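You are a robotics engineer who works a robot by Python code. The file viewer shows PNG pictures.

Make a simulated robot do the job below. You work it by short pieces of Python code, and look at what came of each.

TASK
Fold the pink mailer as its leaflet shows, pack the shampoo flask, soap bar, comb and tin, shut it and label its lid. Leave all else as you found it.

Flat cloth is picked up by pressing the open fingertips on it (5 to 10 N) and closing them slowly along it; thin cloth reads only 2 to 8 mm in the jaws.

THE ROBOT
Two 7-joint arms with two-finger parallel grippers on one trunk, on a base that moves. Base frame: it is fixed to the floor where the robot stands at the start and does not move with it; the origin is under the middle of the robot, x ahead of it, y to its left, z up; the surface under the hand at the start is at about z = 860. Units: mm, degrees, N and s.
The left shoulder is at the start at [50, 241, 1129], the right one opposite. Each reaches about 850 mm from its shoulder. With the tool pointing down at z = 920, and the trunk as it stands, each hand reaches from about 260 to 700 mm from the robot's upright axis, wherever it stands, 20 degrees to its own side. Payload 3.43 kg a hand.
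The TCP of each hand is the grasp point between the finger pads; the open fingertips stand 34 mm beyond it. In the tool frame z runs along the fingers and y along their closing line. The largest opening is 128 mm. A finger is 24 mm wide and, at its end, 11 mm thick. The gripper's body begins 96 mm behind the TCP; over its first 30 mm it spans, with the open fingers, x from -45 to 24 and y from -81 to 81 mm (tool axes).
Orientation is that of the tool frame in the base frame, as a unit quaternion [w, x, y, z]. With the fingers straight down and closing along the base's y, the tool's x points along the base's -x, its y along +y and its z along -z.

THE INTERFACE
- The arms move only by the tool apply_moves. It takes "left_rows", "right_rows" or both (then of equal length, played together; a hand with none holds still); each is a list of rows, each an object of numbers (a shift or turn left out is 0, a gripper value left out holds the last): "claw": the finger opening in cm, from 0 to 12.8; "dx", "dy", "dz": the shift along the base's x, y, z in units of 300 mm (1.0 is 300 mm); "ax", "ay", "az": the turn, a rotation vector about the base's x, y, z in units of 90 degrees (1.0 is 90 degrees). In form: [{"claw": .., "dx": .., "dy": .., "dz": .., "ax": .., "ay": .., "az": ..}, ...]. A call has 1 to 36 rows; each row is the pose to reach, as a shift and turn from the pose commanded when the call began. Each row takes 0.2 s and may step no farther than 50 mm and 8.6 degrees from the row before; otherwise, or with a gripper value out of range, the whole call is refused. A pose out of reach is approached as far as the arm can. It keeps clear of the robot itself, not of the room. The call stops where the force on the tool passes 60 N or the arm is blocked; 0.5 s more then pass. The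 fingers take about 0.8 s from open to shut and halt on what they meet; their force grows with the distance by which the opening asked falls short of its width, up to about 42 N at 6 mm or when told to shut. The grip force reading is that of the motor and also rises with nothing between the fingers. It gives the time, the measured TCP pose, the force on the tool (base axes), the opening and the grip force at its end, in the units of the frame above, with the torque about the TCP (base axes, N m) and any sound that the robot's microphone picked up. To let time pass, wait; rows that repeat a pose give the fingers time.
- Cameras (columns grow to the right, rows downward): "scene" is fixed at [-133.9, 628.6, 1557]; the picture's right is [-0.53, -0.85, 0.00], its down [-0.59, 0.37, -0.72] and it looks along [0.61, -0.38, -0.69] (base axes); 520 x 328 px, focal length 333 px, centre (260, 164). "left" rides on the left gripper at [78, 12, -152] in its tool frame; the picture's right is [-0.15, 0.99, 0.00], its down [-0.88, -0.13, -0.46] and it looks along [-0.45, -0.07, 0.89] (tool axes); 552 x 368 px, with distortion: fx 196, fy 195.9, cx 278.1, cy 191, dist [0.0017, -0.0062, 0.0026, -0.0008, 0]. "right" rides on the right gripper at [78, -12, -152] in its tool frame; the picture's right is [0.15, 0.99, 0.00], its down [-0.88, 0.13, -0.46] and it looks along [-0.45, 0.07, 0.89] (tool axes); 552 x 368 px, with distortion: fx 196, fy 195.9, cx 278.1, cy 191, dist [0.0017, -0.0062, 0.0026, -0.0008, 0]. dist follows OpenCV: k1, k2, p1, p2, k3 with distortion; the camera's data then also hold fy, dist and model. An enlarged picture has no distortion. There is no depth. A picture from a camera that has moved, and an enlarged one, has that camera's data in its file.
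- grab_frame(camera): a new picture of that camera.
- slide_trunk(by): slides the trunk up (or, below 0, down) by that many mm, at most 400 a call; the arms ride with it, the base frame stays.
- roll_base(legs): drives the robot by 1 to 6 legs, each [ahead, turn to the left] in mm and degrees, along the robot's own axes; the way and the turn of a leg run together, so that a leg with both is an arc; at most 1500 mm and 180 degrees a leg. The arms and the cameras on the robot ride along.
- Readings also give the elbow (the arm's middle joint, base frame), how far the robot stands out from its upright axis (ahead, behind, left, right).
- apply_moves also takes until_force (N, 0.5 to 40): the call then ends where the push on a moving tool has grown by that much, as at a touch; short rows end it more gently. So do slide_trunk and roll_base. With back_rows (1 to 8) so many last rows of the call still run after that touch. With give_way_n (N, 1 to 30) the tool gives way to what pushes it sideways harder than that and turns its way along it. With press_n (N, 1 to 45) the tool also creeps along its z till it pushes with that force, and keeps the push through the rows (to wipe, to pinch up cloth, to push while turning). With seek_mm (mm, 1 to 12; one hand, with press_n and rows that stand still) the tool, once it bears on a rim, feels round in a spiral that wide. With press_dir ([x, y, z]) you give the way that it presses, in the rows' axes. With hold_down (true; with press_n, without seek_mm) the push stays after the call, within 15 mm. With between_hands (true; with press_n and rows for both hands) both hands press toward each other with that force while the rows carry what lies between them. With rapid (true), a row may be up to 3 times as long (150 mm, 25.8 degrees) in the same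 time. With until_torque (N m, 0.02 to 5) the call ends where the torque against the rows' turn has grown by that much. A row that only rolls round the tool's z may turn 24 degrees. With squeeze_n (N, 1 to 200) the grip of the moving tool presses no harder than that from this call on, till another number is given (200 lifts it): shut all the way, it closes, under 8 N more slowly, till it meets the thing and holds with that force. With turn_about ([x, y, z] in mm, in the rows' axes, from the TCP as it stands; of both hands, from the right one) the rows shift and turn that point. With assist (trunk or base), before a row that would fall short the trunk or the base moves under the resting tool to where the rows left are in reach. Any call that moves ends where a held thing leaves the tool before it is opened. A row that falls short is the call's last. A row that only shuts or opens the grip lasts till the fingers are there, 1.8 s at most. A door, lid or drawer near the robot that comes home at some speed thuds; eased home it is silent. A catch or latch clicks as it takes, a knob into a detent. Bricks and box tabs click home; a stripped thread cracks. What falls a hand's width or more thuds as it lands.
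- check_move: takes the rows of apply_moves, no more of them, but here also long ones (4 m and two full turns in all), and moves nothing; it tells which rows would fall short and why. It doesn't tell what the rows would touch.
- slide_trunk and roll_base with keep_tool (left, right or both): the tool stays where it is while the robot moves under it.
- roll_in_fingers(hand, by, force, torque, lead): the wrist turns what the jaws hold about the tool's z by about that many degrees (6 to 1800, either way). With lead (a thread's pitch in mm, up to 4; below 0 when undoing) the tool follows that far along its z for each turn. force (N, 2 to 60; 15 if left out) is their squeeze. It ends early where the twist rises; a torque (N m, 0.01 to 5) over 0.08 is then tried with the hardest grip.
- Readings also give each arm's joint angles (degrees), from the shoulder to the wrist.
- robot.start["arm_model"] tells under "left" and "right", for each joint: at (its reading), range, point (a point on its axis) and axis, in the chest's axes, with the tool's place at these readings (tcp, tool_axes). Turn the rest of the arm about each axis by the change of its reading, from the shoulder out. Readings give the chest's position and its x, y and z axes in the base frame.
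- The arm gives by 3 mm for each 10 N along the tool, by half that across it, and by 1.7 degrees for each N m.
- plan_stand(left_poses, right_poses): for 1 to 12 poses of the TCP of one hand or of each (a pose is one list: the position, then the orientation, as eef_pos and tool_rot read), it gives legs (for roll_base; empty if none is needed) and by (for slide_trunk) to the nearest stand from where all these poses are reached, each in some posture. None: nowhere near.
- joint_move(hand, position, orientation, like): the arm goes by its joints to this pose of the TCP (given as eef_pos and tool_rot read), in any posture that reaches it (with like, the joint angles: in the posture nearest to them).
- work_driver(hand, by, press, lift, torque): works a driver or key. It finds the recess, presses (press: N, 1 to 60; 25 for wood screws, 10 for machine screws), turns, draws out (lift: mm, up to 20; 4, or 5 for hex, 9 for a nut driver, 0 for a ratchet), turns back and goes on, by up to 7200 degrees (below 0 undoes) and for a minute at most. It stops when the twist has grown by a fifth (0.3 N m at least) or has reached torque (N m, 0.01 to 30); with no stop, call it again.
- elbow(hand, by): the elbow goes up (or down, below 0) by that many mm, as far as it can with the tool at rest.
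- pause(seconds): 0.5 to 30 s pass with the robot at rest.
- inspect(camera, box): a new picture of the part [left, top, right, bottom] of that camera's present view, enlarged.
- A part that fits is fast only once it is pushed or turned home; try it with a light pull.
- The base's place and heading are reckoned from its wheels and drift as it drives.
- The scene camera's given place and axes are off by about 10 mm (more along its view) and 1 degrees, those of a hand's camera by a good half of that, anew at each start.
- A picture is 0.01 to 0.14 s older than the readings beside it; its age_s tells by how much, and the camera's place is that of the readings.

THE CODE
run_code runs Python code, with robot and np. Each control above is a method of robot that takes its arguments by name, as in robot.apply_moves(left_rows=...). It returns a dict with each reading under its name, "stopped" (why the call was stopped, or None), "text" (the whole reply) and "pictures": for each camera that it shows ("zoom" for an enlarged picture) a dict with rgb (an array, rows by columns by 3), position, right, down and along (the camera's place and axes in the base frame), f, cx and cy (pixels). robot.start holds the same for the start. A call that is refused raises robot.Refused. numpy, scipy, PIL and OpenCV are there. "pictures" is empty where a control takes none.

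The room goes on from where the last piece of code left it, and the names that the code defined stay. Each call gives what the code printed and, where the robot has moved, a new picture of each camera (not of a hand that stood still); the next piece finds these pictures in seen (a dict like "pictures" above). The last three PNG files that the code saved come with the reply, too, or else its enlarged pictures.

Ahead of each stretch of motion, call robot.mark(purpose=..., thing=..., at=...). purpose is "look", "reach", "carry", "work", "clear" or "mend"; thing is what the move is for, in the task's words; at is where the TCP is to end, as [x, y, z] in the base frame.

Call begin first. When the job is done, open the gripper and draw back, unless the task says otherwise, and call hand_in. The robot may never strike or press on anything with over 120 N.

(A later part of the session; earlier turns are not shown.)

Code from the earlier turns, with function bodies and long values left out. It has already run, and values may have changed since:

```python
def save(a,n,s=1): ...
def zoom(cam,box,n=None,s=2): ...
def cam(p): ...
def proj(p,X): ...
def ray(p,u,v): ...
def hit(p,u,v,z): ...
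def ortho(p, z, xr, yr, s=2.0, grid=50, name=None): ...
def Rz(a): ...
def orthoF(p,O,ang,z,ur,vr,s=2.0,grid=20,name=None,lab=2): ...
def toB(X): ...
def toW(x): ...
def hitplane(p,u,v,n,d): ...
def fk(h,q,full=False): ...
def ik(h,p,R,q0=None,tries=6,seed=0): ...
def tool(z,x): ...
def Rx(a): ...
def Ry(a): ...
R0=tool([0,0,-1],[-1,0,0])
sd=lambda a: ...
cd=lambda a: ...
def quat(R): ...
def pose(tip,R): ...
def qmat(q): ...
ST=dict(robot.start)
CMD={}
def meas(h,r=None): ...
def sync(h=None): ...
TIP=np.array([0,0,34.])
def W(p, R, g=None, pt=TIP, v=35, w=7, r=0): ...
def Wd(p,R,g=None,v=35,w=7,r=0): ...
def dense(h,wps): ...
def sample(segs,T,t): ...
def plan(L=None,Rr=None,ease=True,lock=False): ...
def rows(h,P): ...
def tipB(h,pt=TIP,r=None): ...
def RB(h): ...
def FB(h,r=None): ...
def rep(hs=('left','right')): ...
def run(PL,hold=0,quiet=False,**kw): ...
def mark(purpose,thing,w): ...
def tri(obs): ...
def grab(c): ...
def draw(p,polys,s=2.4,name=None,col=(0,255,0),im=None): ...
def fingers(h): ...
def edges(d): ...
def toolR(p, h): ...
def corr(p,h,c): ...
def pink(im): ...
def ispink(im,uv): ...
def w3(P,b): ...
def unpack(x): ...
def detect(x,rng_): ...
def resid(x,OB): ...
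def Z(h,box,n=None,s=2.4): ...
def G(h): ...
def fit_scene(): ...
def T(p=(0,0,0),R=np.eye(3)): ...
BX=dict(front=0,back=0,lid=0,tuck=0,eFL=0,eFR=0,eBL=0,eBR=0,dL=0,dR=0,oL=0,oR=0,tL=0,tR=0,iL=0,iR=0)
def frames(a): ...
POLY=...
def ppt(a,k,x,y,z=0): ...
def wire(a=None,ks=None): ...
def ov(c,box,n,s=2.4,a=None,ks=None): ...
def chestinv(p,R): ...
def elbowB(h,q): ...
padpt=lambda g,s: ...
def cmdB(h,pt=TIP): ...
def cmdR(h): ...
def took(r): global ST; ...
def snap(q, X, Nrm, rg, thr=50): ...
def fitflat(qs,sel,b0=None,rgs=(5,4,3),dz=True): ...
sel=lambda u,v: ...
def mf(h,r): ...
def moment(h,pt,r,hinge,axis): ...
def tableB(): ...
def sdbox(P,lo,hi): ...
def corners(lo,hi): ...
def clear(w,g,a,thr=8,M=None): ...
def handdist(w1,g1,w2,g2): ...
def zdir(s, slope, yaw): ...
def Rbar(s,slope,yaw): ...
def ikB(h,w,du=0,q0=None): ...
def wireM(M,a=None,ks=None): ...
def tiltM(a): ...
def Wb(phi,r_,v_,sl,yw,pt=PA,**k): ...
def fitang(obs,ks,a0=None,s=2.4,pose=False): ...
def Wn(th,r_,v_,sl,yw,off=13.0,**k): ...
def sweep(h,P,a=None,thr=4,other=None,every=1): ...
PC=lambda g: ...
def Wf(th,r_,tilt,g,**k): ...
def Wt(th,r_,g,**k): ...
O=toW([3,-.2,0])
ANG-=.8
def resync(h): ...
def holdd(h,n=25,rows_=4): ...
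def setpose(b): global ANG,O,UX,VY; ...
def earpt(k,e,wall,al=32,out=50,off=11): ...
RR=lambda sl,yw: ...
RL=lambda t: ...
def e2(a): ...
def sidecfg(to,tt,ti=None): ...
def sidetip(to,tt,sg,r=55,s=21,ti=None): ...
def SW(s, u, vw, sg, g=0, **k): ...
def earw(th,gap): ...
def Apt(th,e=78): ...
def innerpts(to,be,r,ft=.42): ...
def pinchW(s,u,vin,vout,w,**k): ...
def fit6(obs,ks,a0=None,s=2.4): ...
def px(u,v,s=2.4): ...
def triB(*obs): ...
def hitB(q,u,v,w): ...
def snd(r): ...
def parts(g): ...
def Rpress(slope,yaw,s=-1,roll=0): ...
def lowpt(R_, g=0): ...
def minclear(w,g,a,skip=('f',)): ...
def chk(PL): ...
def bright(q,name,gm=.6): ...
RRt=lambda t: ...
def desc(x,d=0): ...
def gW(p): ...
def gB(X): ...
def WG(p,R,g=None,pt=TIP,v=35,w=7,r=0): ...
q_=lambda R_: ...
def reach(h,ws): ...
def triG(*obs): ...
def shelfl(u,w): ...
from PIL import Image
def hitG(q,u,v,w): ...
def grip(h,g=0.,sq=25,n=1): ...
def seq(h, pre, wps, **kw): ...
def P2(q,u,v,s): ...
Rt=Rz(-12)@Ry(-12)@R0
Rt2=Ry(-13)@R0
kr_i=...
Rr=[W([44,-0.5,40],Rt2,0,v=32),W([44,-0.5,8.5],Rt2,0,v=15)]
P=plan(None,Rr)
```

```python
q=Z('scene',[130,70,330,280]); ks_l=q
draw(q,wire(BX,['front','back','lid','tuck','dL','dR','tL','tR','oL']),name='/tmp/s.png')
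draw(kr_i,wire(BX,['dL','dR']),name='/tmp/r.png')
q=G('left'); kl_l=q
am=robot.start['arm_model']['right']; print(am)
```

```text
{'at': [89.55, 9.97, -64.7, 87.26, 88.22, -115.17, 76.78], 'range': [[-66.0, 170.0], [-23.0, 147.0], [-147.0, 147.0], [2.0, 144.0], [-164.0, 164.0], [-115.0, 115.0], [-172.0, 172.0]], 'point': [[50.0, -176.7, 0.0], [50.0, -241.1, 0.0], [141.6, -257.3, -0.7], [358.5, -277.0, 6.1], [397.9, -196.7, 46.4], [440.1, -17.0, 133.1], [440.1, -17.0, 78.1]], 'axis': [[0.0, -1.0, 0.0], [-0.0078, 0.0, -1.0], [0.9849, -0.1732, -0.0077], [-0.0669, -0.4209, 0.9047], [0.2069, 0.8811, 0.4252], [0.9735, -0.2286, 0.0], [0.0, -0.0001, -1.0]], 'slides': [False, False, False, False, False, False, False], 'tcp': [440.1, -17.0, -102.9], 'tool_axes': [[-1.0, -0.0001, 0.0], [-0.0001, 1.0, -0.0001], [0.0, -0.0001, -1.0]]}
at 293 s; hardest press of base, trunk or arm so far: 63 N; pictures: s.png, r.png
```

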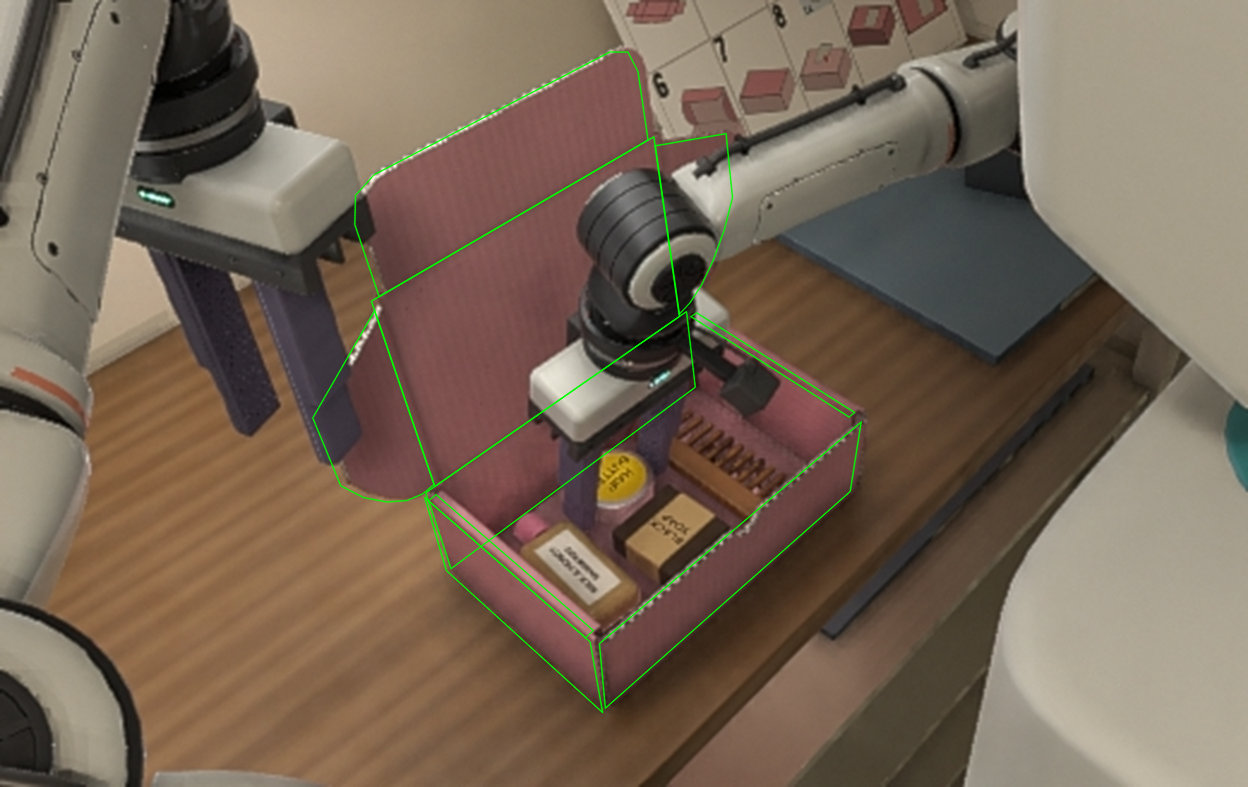

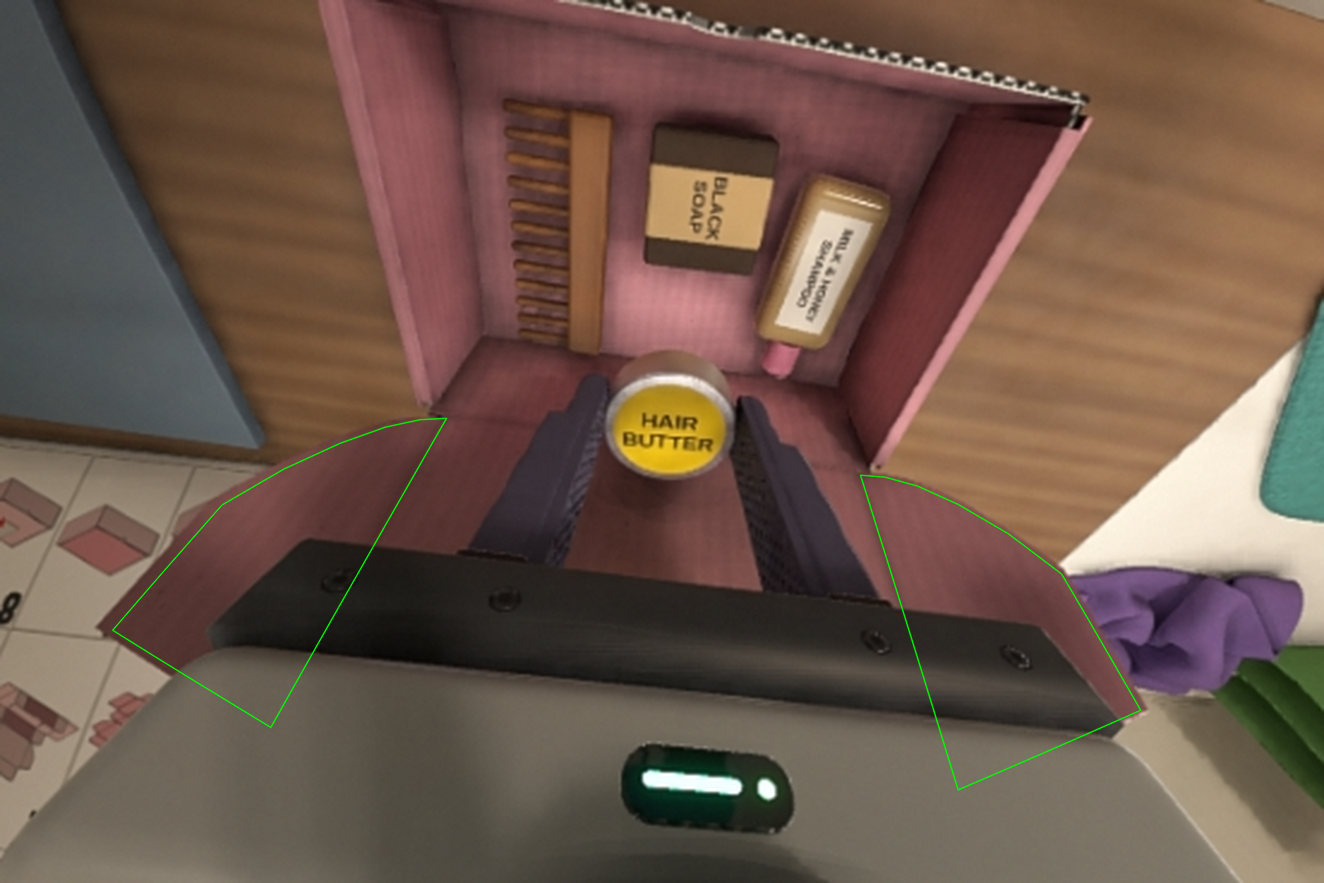

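```python
def flapW(k,ang,x=104,y=62,g=None,a=None,v=35,w=7.5,r=0):
    a=a or BX; s=1 if k=='dL' else -1
    M=frames(a)['lid']@T((0,s*112,1.1),Rx(s*ang))@T((0,0,-1.1))
    p=(M@[x,s*y,0,1])[:3]; z=-M[:3,0]; xx=s*M[:3,1]; R=np.c_[xx,np.cross(z,xx),z]
    return W(p,R,g,v=v,w=w,r=r)
def tuckM(phi,beta,a=None):
    a=dict(a or BX); Fb=frames(a)['back']; lid=180-phi-a['back']
    L=Fb@T((77,0,1.1),Ry(-lid))@T((0,0,-1.1)); return L,L@T((153,0,1.1),Ry(-beta))@T((0,0,-1.1)),lid
def tuckW(h,phi,beta,t=46,vt=85,g=None,a=None,v=35,w=7.5,r=0,dz=0):
    s=1 if h=='left' else -1; L,M,_=tuckM(phi,beta,a)
    p=(M@[t,s*vt,dz,1])[:3]; z=-s*M[:3,1]; xx=-M[:3,0]; R=np.c_[xx,np.cross(z,xx),z]
    return W(p,R,g,v=v,w=w,r=r)
for h,k in (('left','dL'),('right','dR')):
    q0=None
    for an in (BX[k],45,90,130,160):
        w=flapW(k,an); e=ikB(h,w,q0=q0); q0=e[1]; print(h,an,toB(w['p']+w['R']@TIP).round(),e,clear(w,3,dict(BX,**{k:an}),3))
for h in ('left','right'):
    q0=None
    for phi,beta in ((95,0),(80,30),(60,65),(40,95),(24,100)):
        w=tuckW(h,phi,beta); e=ikB(h,w,q0=q0); q0=e[1]
        print(h,phi,beta,toB(w['p']+w['R']@TIP).round(),e,clear(w,3,dict(BX,dL=88,dR=88,lid=tuckM(phi,beta)[2],tuck=beta),3))
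```

```text
left 20 [ 72. 171. 183.] (0.0, [116, 22, -103, 61, 116, -103, -33], [-153.0, 332.0, 398.0]) f+/dL:1 f-/dL:1
left 45 [ 49. 157. 185.] (0.0, [118, 24, -103, 69, 118, -102, -2], [-160.0, 341.0, 405.0]) f+/dL:1 f-/dL:0
left 90 [ 30. 113. 187.] (0.0, [118, 20, -101, 72, 119, -100, 49], [-155.0, 324.0, 410.0]) f+/dL:2 f-/dL:-0
left 130 [ 44.  73. 186.] (0.0, [116, 12, -100, 64, 119, -101, 89], [-142.0, 284.0, 406.0]) f+/dL:3 f-/dL:-1
left 160 [ 70.  54. 183.] (0.0, [114, 5, -100, 51, 117, -103, 115], [-132.0, 245.0, 396.0]) F-/lid:1 F-/tuck:1 f+/dL:3 f-/dL:-1
right -2 [  95. -174.  181.] (0.0, [115, 21, -103, 57, 115, -103, -54], [-127.0, -337.0, 394.0]) f+/dR:1 f-/dR:1
right 45 [  49. -157.  185.] (0.0, [118, 25, -103, 72, 118, -101, 3], [-142.0, -362.0, 406.0]) f+/dR:0 f-/dR:1
right 90 [  30. -113.  187.] (0.0, [118, 21, -101, 74, 120, -100, 54], [-137.0, -341.0, 410.0]) f+/dR:-0 f-/dR:2
right 130 [ 44. -73. 186.] (0.0, [117, 13, -100, 66, 119, -100, 94], [-125.0, -299.0, 407.0]) f+/dR:-1 f-/dR:3
right 160 [ 70. -54. 183.] (0.0, [114, 7, -100, 53, 117, -102, 119], [-117.0, -262.0, 398.0]) F+/lid:1 F+/tuck:1 f+/dR:-1 f-/dR:3
left 95 0 [101.  85. 276.] (0.0, [62, 32, -31, 66, 133, -81, -60], [-176.0, 390.0, 164.0]) f+/tuck:1 f-/tuck:1
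left 80 30 [ 27.  85. 264.] (0.0, [44, 30, -11, 89, 121, -83, -92], [-218.0, 383.0, 92.0]) f+/tuck:1 f-/tuck:0
left 60 65 [-40.  85. 207.] (0.0, [26, 26, 1, 105, 117, -86, -146], [-283.0, 368.0, 31.0]) f+/tuck:2 f-/tuck:-1
left 40 95 [-62.  85. 139.] (88.3, [24, 0, 23, 119, 98, -114, -171], [-274.0, 237.0, -3.0]) f+/tuck:3 f-/tuck:-1
left 24 100 [-69.  85.  96.] (179.8, [24, 2, 23, 131, 100, -114, -171], [-273.0, 250.0, -2.0]) f+/tuck:3 f-/tuck:-1 F-/eFL:2 f-/dL:1 F-/oL:-1 f-/tL:1 F-/tL:-1 f-/iL:1 F-/iL:2
right 95 0 [101. -85. 276.] (0.0, [60, 37, -33, 74, 135, -74, -59], [-167.0, -424.0, 159.0]) f+/tuck:1 f-/tuck:1
right 80 30 [ 27. -85. 264.] (0.0, [41, 30, -8, 95, 119, -79, -89], [-206.0, -403.0, 81.0]) f+/tuck:0 f-/tuck:1
right 60 65 [-40. -85. 207.] (0.0, [22, 24, 4, 110, 113, -84, -143], [-273.0, -380.0, 19.0]) f+/tuck:-1 f-/tuck:2
right 40 95 [-62. -85. 139.] (83.2, [22, -3, 25, 122, 96, -114, -171], [-267.0, -245.0, -7.0]) f+/tuck:-1 f-/tuck:3
right 24 100 [-69. -85.  96.] (173.5, [23, 1, 23, 134, 97, -114, -171], [-263.0, -263.0, -5.0]) f+/tuck:-1 f-/tuck:3 F+/eFR:2 f+/dR:1 F+/oR:-1 f+/tR:1 F+/tR:-1 f+/iR:1 F+/iR:2
at 293 s; hardest press of base, trunk or arm so far: 63 N; pictures: none, as the robot has not moved
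```

```python
def tuckW(h,phi,beta,t=52,vt=87,gam=20,g=None,a=None,v=35,w=7.5,r=0,dz=0,back=0):
    s=1 if h=='left' else -1; L,M,_=tuckM(phi,beta,a)
    p=(M@[t,s*vt,dz,1])[:3]; z0=-s*M[:3,1]; x0=M[:3,0]; c,sn=np.cos(np.radians(gam)),np.sin(np.radians(gam))
    z=c*z0+sn*x0; xx=c*x0-sn*z0; R=np.c_[xx,np.cross(z,xx),z]
    return W(p-back*z,R,g,v=v,w=w,r=r)
h='right'; q0=[117,13,-100,66,119,-100,94]
for gam in (20,):
  q0=[117,13,-100,66,119,-100,94]
  for phi,beta in ((95,0),(80,30),(60,65),(40,95),(28,100),(24,97),(23,94)):
    w=tuckW(h,phi,beta,gam=gam); e=ikB(h,w,q0=q0); q0=e[1]
    print(h,phi,beta,toB(w['p']+w['R']@TIP).round(),'tucktip',(tuckM(phi,beta)[1]@[72,0,0,1])[:3].round(1),e,clear(w,3,dict(BX,dL=88,dR=88,lid=tuckM(phi,beta)[2],tuck=beta),3))
```

```text
right 95 0 [102. -87. 282.] tucktip [103.3   0.  301.8] (0.0, [44, 22, -10, 75, 131, -75, 117], [-185.0, -361.0, 77.0]) f+/tuck:1 f-/tuck:1
right 80 30 [ 23. -87. 269.] tucktip [ 10.6   0.  284.3] (0.0, [42, 21, -7, 79, 131, -90, 78], [-189.0, -356.0, 70.0]) f+/tuck:1 f-/tuck:0
right 60 65 [-46. -87. 207.] tucktip [-65.7   0.  205. ] (0.0, [40, 34, -19, 90, 133, -91, 23], [-214.0, -419.0, 87.0]) f+/tuck:2 f-/tuck:-1
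right 40 95 [-65. -87. 134.] tucktip [-76.8   0.  117.7] (0.0, [30, 40, -15, 105, 119, -86, -21], [-259.0, -444.0, 72.0]) f+/tuck:3 f-/tuck:-1 F-/dR:1
right 28 100 [-70. -87. 100.] tucktip [-75.8   0.   81.4] (0.0, [23, 46, -17, 111, 117, -77, -40], [-289.0, -469.0, 78.0]) f+/tuck:3 f-/tuck:-1 f-/dR:1 F-/dR:1
right 24 97 [-73. -87.  91.] tucktip [-79.3   0.   71.4] (0.0, [22, 48, -19, 111, 117, -74, -43], [-297.0, -477.0, 83.0]) f+/tuck:3 f-/tuck:-1 f-/dR:2 F-/dR:1
right 23 94 [-76. -87.  89.] tucktip [-82.7   0.   69.8] (0.0, [22, 48, -19, 111, 118, -75, -42], [-297.0, -477.0, 82.0]) f+/front:1 f+/tuck:3 f-/tuck:-1 F-/dR:1 F-/oR:3 f-/tR:3 F-/tR:3 f-/iR:3
at 293 s; hardest press of base, trunk or arm so far: 63 N; pictures: none, as the robot has not moved
```

```python
Rr=[W([26,-2,100],Rt2,59,v=36,r=1.2),W([22,-80,190],Rz(38)@Ry(-5)@R0,45,v=40,w=8,r=1.5),
    flapW('dR',8,x=146,g=30,v=38,w=8,r=1.2),flapW('dR',-1,x=134,g=28,v=20,r=.5)]
P=plan(None,Rr); sweep('right',P['right'],thr=8,other='left')
if chk(P):
    mark('reach','right dust flap',flapW('dR',-1)); r=run(P,squeeze_n=200); print(r['stopped']); snd(r)
    q=G('right'); kr_k=q; draw(q,wire(BX,['dR','tR','front'])+fingers('right'),name='/tmp/r.png')
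```

```text
row 11 [  63. -138.  211.] f-/dR:2 207
  row 12 [  74. -154.  217.] f-/dR:4 227
16 rows: every row is in reach
t 297.3
 right: tip [  97.2 -172.8  209.2] z [-0.09 -0.   -1.  ] F [-0.5 -0.5 -0.1] T [-0.02 -0.01 -0.03] gap 28.4 gf 0.0 err [ 0.8  1.3 -1.8] q [113, 18, -94, 51, 108, -111, -54]
None
sound: []
at 297 s; hardest press of base, trunk or arm so far: 63 N; pictures: scene, right, r.png
```

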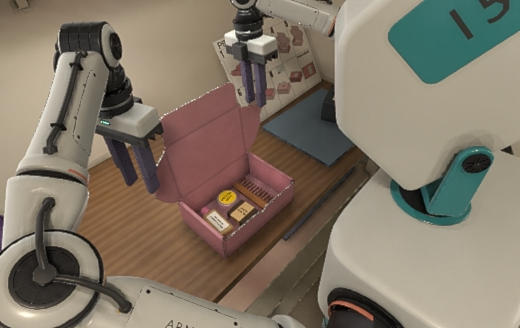

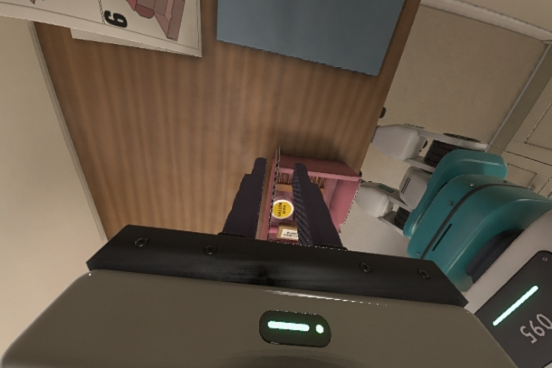

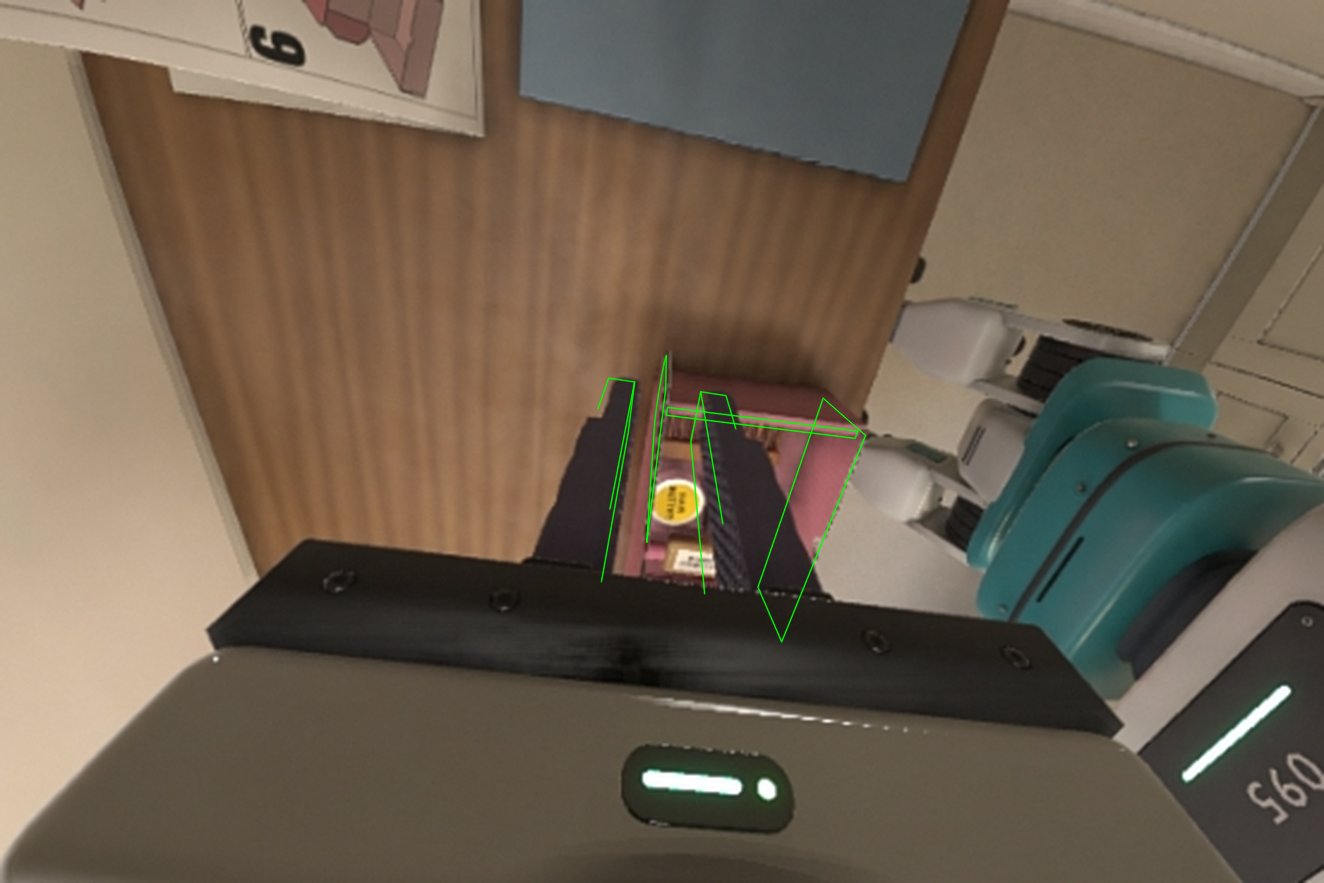

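```python
def flapW(k,ang,x=106,y=62,g=None,a=None,v=35,w=7.8,r=0,dv=0):
    a=a or BX; s=1 if k=='dL' else -1
    M=frames(a)['lid']@T((0,s*112,1.1),Rx(s*ang))@T((0,0,-1.1))
    p=(M@[x,s*y,0,1])[:3]+[0,dv,0]; z=-M[:3,0]; xx=s*M[:3,1]; R=np.c_[xx,np.cross(z,xx),z]
    return W(p,R,g,v=v,w=w,r=r)
Rr=[flapW('dR',0,g=20,v=14,dv=-1)]
P=plan(None,Rr)
if chk(P):
    r=run(P,squeeze_n=200)
    if abs(ST['right_force'][2])<2:
        r=grip('right',0,200)
        Rr=[flapW('dR',an,g=0,dv=-1) for an in np.arange(10,91,10)]
        P=plan(None,Rr)
        if chk(P) and ST['right_finger_gap']<6:
            mark('work','right dust flap',flapW('dR',160)); r=run(P); print(r['stopped']); snd(r)
            q=Z('scene',[130,70,330,280]); draw(q,wire(dict(BX,dR=90),['front','back','lid','tuck','dL','dR','tL','tR','oL']),name='/tmp/s.png')
            q=G('right'); draw(q,wire(dict(BX,dR=90),['dR','tR','oR','front'])+fingers('right'),name='/tmp/r.png')
```

```text
4 rows: every row is in reach
t 299.2
 right: tip [  93.2 -175.8  183. ] z [-0.09  0.   -1.  ] F [-0.  -0.4 -0.2] T [ 0.01  0.02 -0.01] gap 20.4 gf 0.1 err [ 0.3 -0.8 -0.2] q [111, 21, -93, 57, 107, -108, -50]
t 299.8
 right: tip [  93.5 -176.   182.9] z [-0.09 -0.   -1.  ] F [ 1.  -0.4 -0.7] T [-0.01 -0.07 -0.05] gap 1.9 gf 42.4 err [ 0.6 -0.9 -0.3] q [111, 21, -93, 57, 107, -108, -50]
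13 rows: every row is in reach
t 302.9
 right: tip [  31.1 -114.7  188.3] z [-0.09  0.   -1.  ] F [ 0.1  0.7 -1.3] T [-0.1  -0.08  0.08] gap 1.9 gf 41.6 err [ 1.  -0.6 -0.4] q [119, 21, -102, 74, 120, -100, 54]
None
sound: []
at 303 s; hardest press of base, trunk or arm so far: 63 N; pictures: scene, right, s.png, r.png
```

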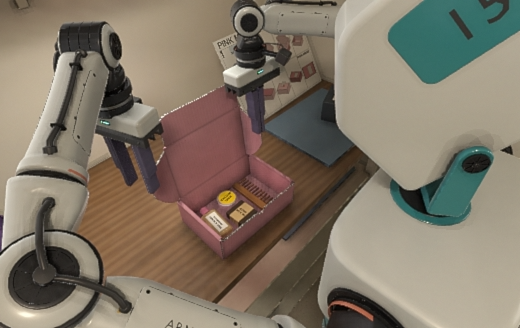

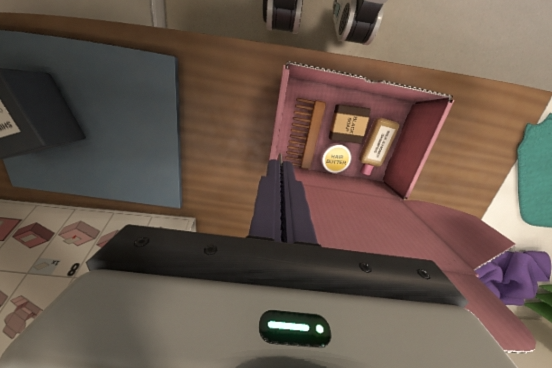

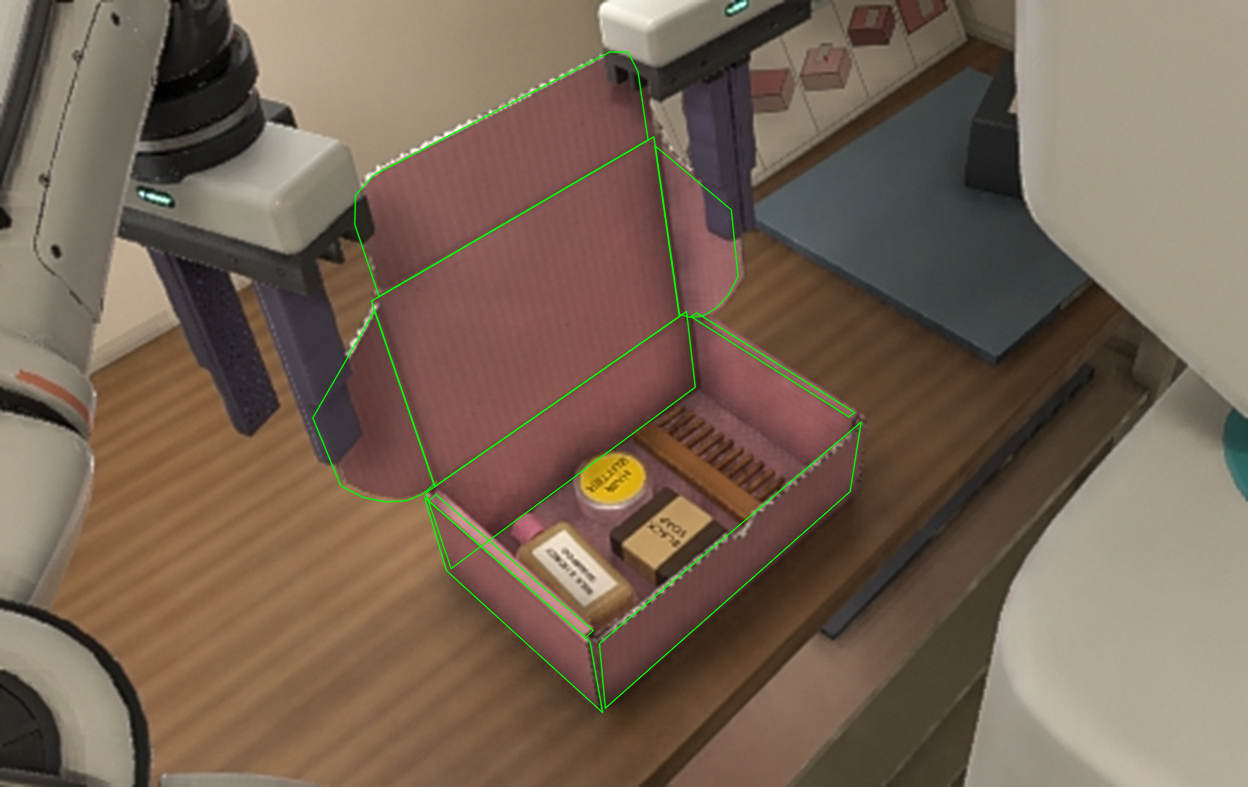

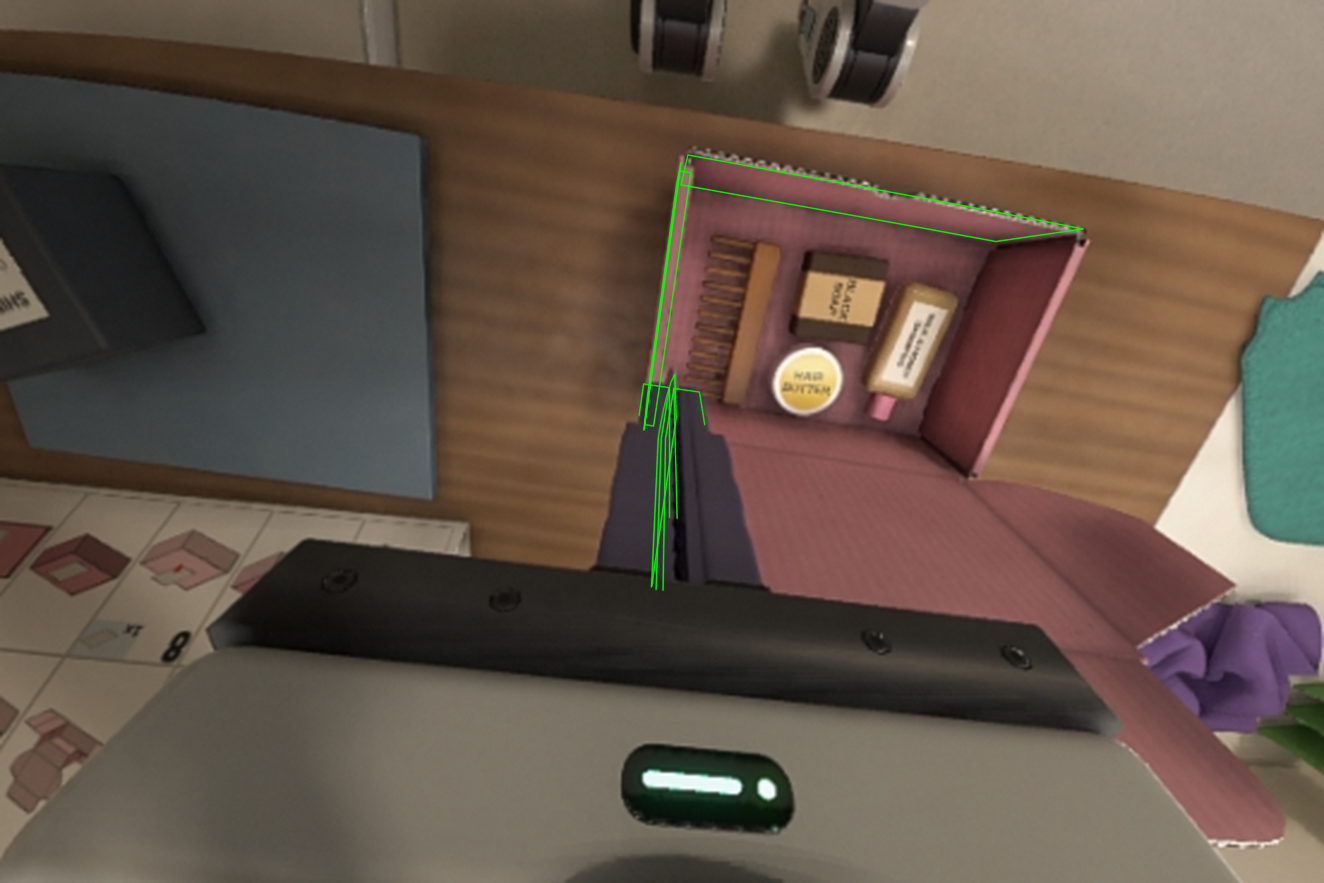

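```python
Rr=[flapW('dR',an,g=0,dv=-.5) for an in np.arange(100,161,10)]
P=plan(None,Rr); sweep('right',P['right'][-2:],a=dict(BX,dR=160),thr=5,other='left')
if chk(P):
    r=run(P,hold=1); print(r['stopped']); snd(r)
    q=Z('scene',[130,70,330,280]); draw(q,wire(dict(BX,dR=160),['front','back','lid','tuck','dL','dR','tL','tR','oL']),name='/tmp/s.png')
    q=G('right'); draw(q,wire(dict(BX,dR=160),['dR','tR','oR','front','back'])+fingers('right'),name='/tmp/r.png')
```

```text
row 0 [ 66. -56. 186.] f+/dR:-6 92
  row 1 [ 70. -55. 185.] F+/lid:2 F+/tuck:2 f+/dR:-3 f-/dR:2 94
10 rows: every row is in reach
t 305.3
 right: tip [ 69.2 -55.  183.2] z [-0.09  0.   -1.  ] F [-1.4 -0.2 -1.3] T [0.15 0.06 0.14] gap 1.9 gf 42.1 err [-0.5 -0.6 -2.1] q [120, 5, -111, 53, 128, -98, 116]
None
sound: []
at 305 s; hardest press of base, trunk or arm so far: 63 N; pictures: scene, right, s.png, r.png
```

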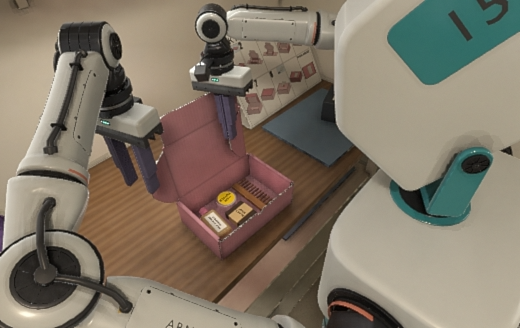

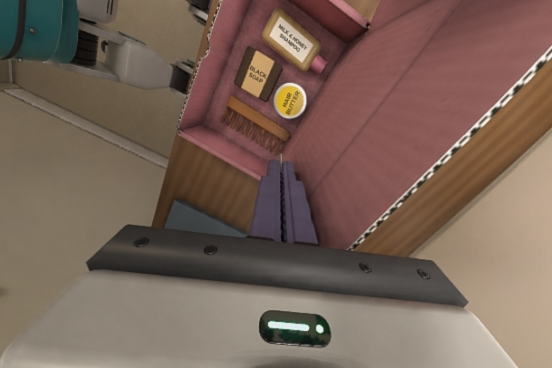

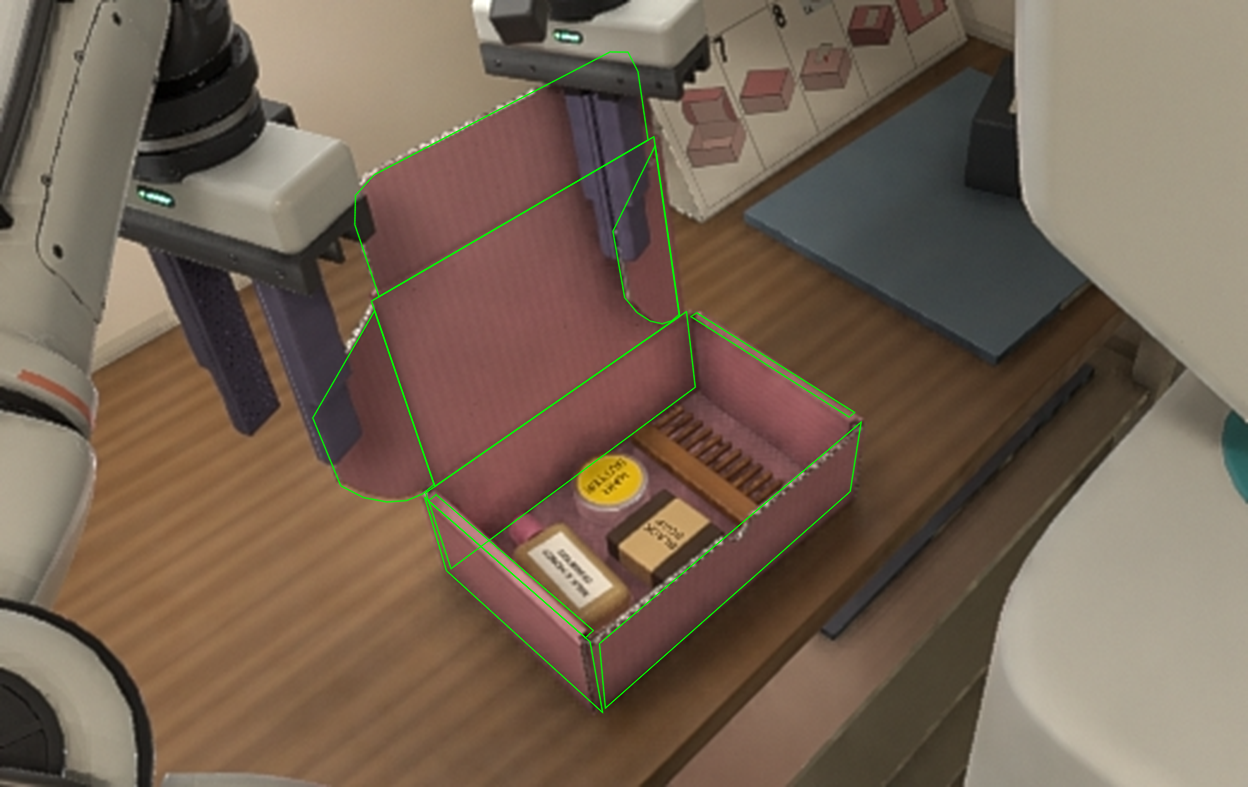

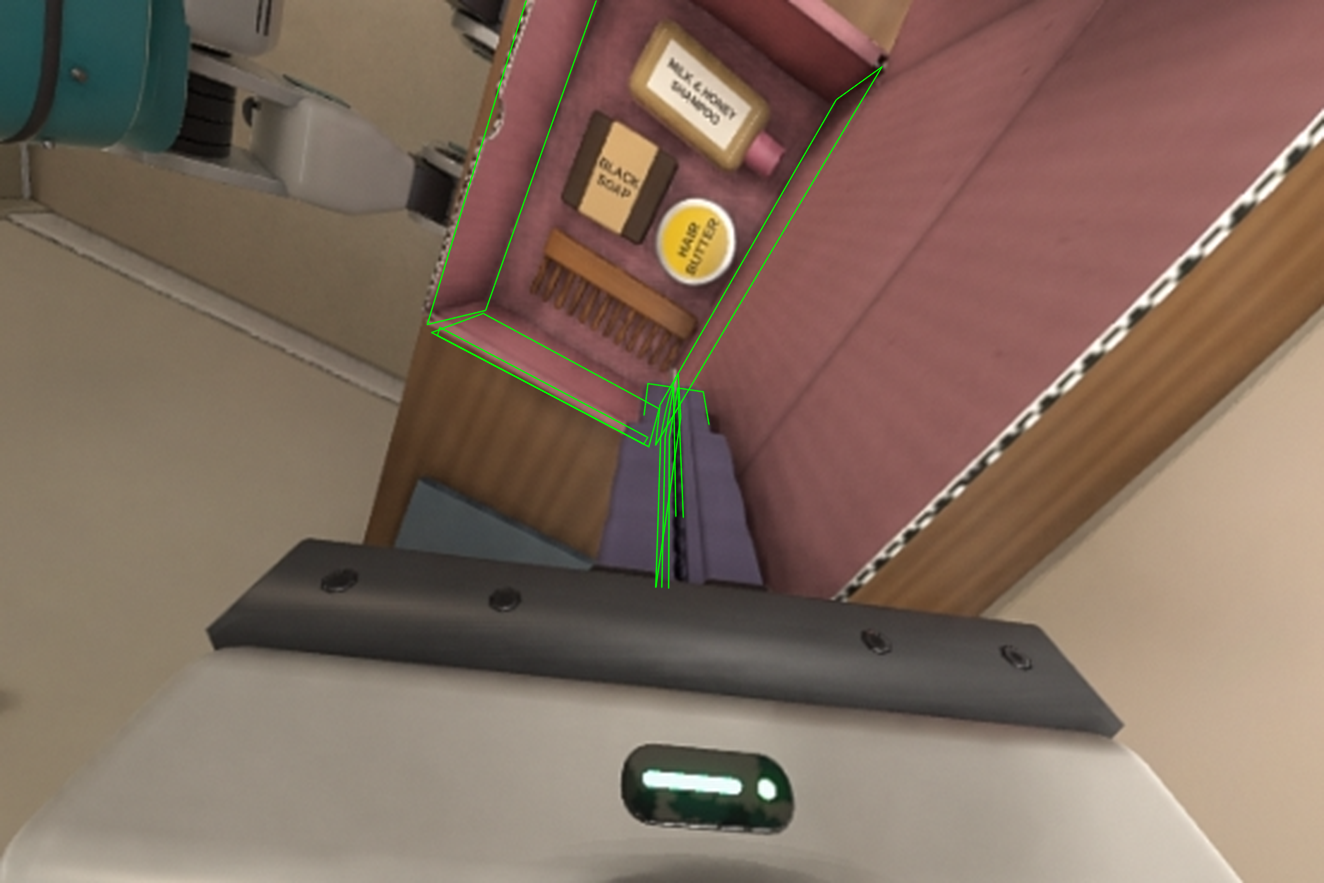

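```python
Rr=[flapW('dR',an,g=0,dv=0) for an in (150,140,130,120)]+[flapW('dR',112,g=0),flapW('dR',108,g=16,w=3),flapW('dR',106,g=18,w=2),flapW('dR',104,x=140,g=20,v=18)]
P=plan(None,Rr)
if chk(P):
    mark('clear','right dust flap',Rr[-1]); r=run(P); print(r['stopped']); snd(r)
    q=Z('scene',[130,70,330,280]); ks_m=q; draw(q,wire(dict(BX,dR=85),['front','back','lid','tuck','dL','dR','tL','tR','oL']),name='/tmp/s.png')
    q=G('right'); kr_m=q; draw(q,wire(dict(BX,dR=85),['dR','tR','oR','front','back','dL'])+fingers('right'),name='/tmp/r.png')
```

```text
12 rows: every row is in reach
t 308.0
 right: tip [ 33.9 -96.3 222. ] z [-0.09  0.   -1.  ] F [-0.8  0.5  0.2] T [-0.02  0.01 -0.02] gap 18.8 gf 0.1 err [-0.6  1.6 -0.5] q [122, 16, -102, 66, 123, -104, 66]
None
sound: []
at 308 s; hardest press of base, trunk or arm so far: 63 N; pictures: scene, right, s.png, r.png
```

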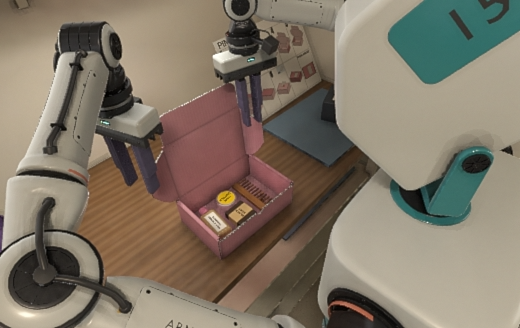

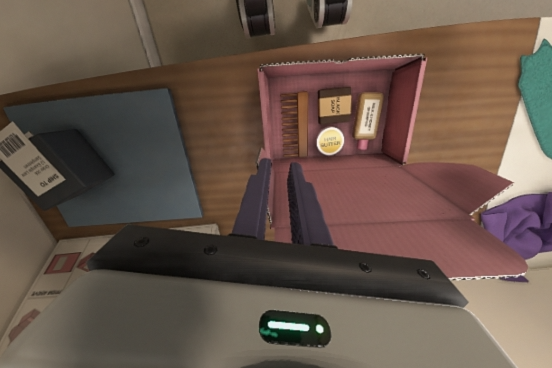

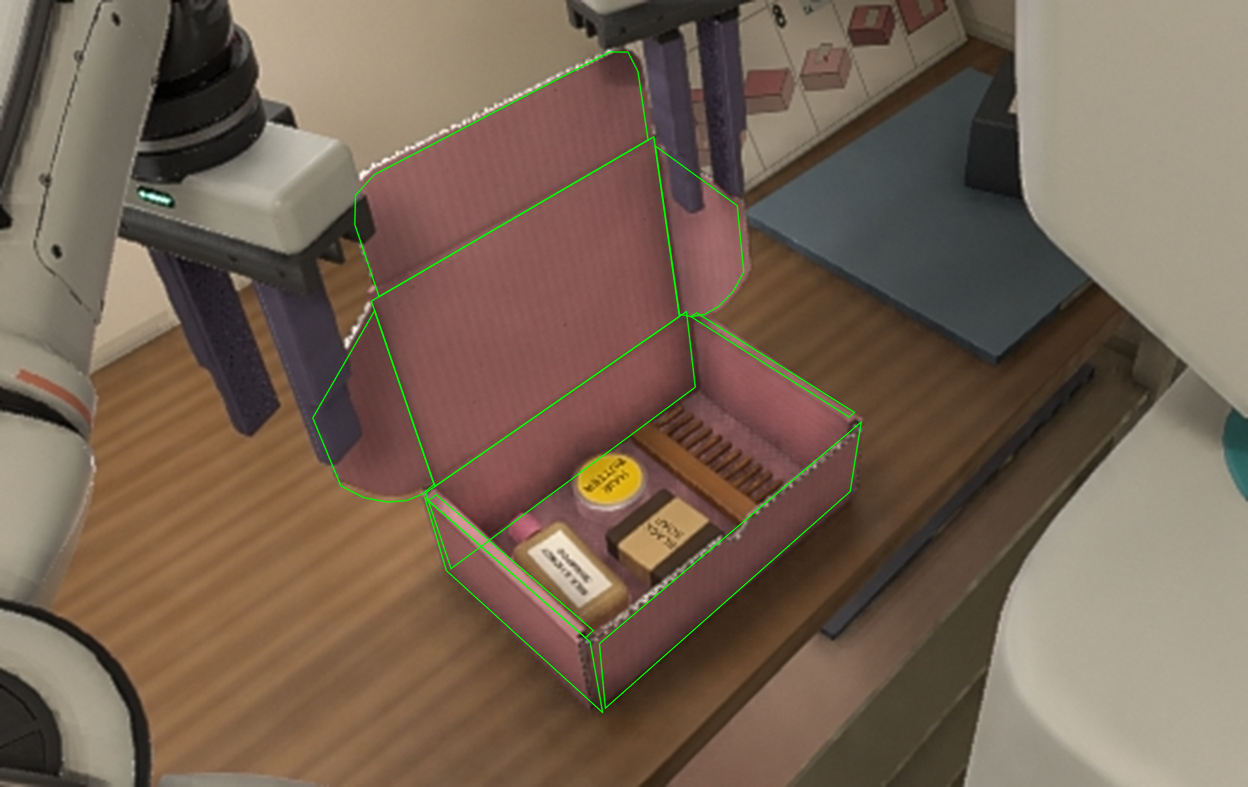

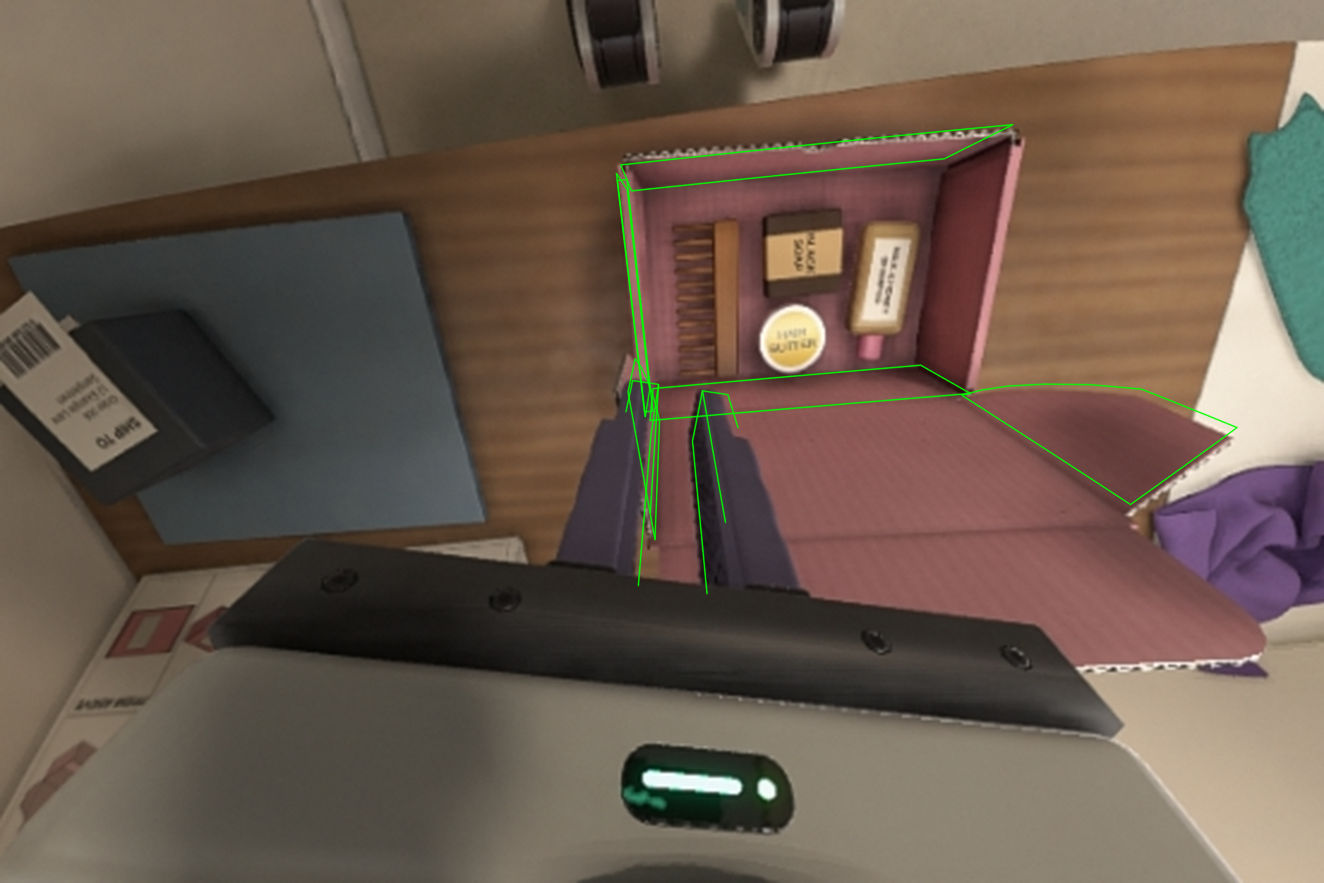

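```python
obs=[(kr_m,622,160,'front',-77.2,-119.3),(kr_m,1016,130,'front',-77.2,119.3),(kr_m,972,393,'back',77,119.3),(kr_m,1234,438,'dL',122,68),(kr_m,1127,514,'dL',146,0),
     (kr_m,629,355,'dR',122,-68),(ks_m,594,638,'front',-77.2,119.3),(ks_m,860,419,'front',-77.2,-119.3),(ks_m,745,203,'dR',122,-68),(ks_m,749,268,'dR',68,-68),(ks_m,424,493,'back',77,119.3),(kr_m,652,547,'lid',153,-112)]
a=fitang(obs,['dR','dL','lid'],dict(BX,dR=82),pose=True)
q=Z('right',[235,130,305,240]); Image.fromarray(q['rgb']).resize((int(q['rgb'].shape[1]*2.4),int(q['rgb'].shape[0]*2.4)),Image.LANCZOS).save('/tmp/r.png'); kr_mz=q
```

```text
{'dR': 83.7, 'dL': 16.8, 'lid': -0.8} [-0.1  0.8 -1.2] [ 1.6  1.2  4.5  1.4  5.7 13.2  3.4  4.6  3.4  4.   2.3  3. ]
at 308 s; hardest press of base, trunk or arm so far: 63 N; pictures: r.png
```

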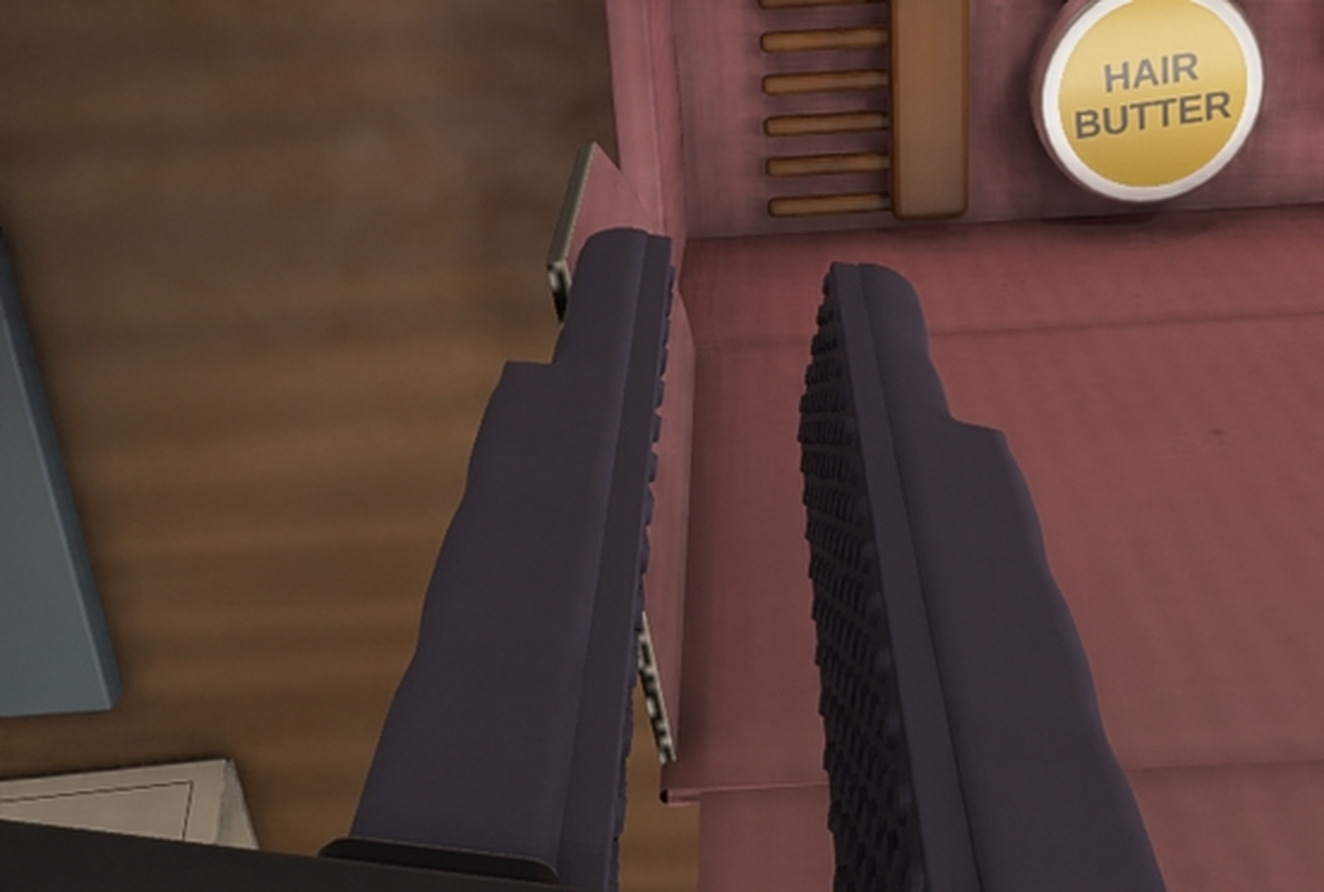

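```python
obs=[(kr_m,622,160,'front',-77.2,-119.3),(kr_m,1016,130,'front',-77.2,119.3),(kr_m,972,393,'back',77,119.3),(kr_m,1234,438,'dL',122,68),
     (kr_mz,590,143,'dR',68,-68),(kr_mz,552,263,'dR',122,-68),(kr_mz,668,762,'dR',146,0),(kr_mz,666,797,'lid',153,-112),(kr_mz,692,345,'dR',2,0),
     (ks_m,594,638,'front',-77.2,119.3),(ks_m,860,419,'front',-77.2,-119.3),(ks_m,745,203,'dR',122,-68),(ks_m,749,268,'dR',68,-68),(ks_m,424,493,'back',77,119.3)]
a=fitang(obs,['dR','dL','lid'],dict(BX,dR=82),pose=True)
print(hitB(kr_mz,590,143,151),hitB(kr_mz,552,263,205),hitB(kr_mz,668,762,223),hitB(kr_mz,692,345,80),hitB(kr_mz,650,20,82),hitB(kr_mz,608,20,82),hitB(kr_mz,668,215,82))
```

```text
{'dR': 80.6, 'dL': 17.0, 'lid': -1.5} [-0.   0.6 -0.8] [0.9 2.6 3.5 0.8 1.6 0.3 1.3 1.7 3.1 3.2 3.7 1.2 0.8 1.7]
[  19.72538863 -121.86409523  151.        ] [  25.69258325 -123.17508823  205.        ] [  95.35677478 -113.96008002  223.        ] [  78.85425694 -112.75201781   80.        ] [   8.63019686 -114.14145514   82.        ] [   7.84844136 -122.65665525   82.        ] [  48.87975776 -114.79655952   82.        ]
at 308 s; hardest press of base, trunk or arm so far: 63 N; pictures: none, as the robot has not moved
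```

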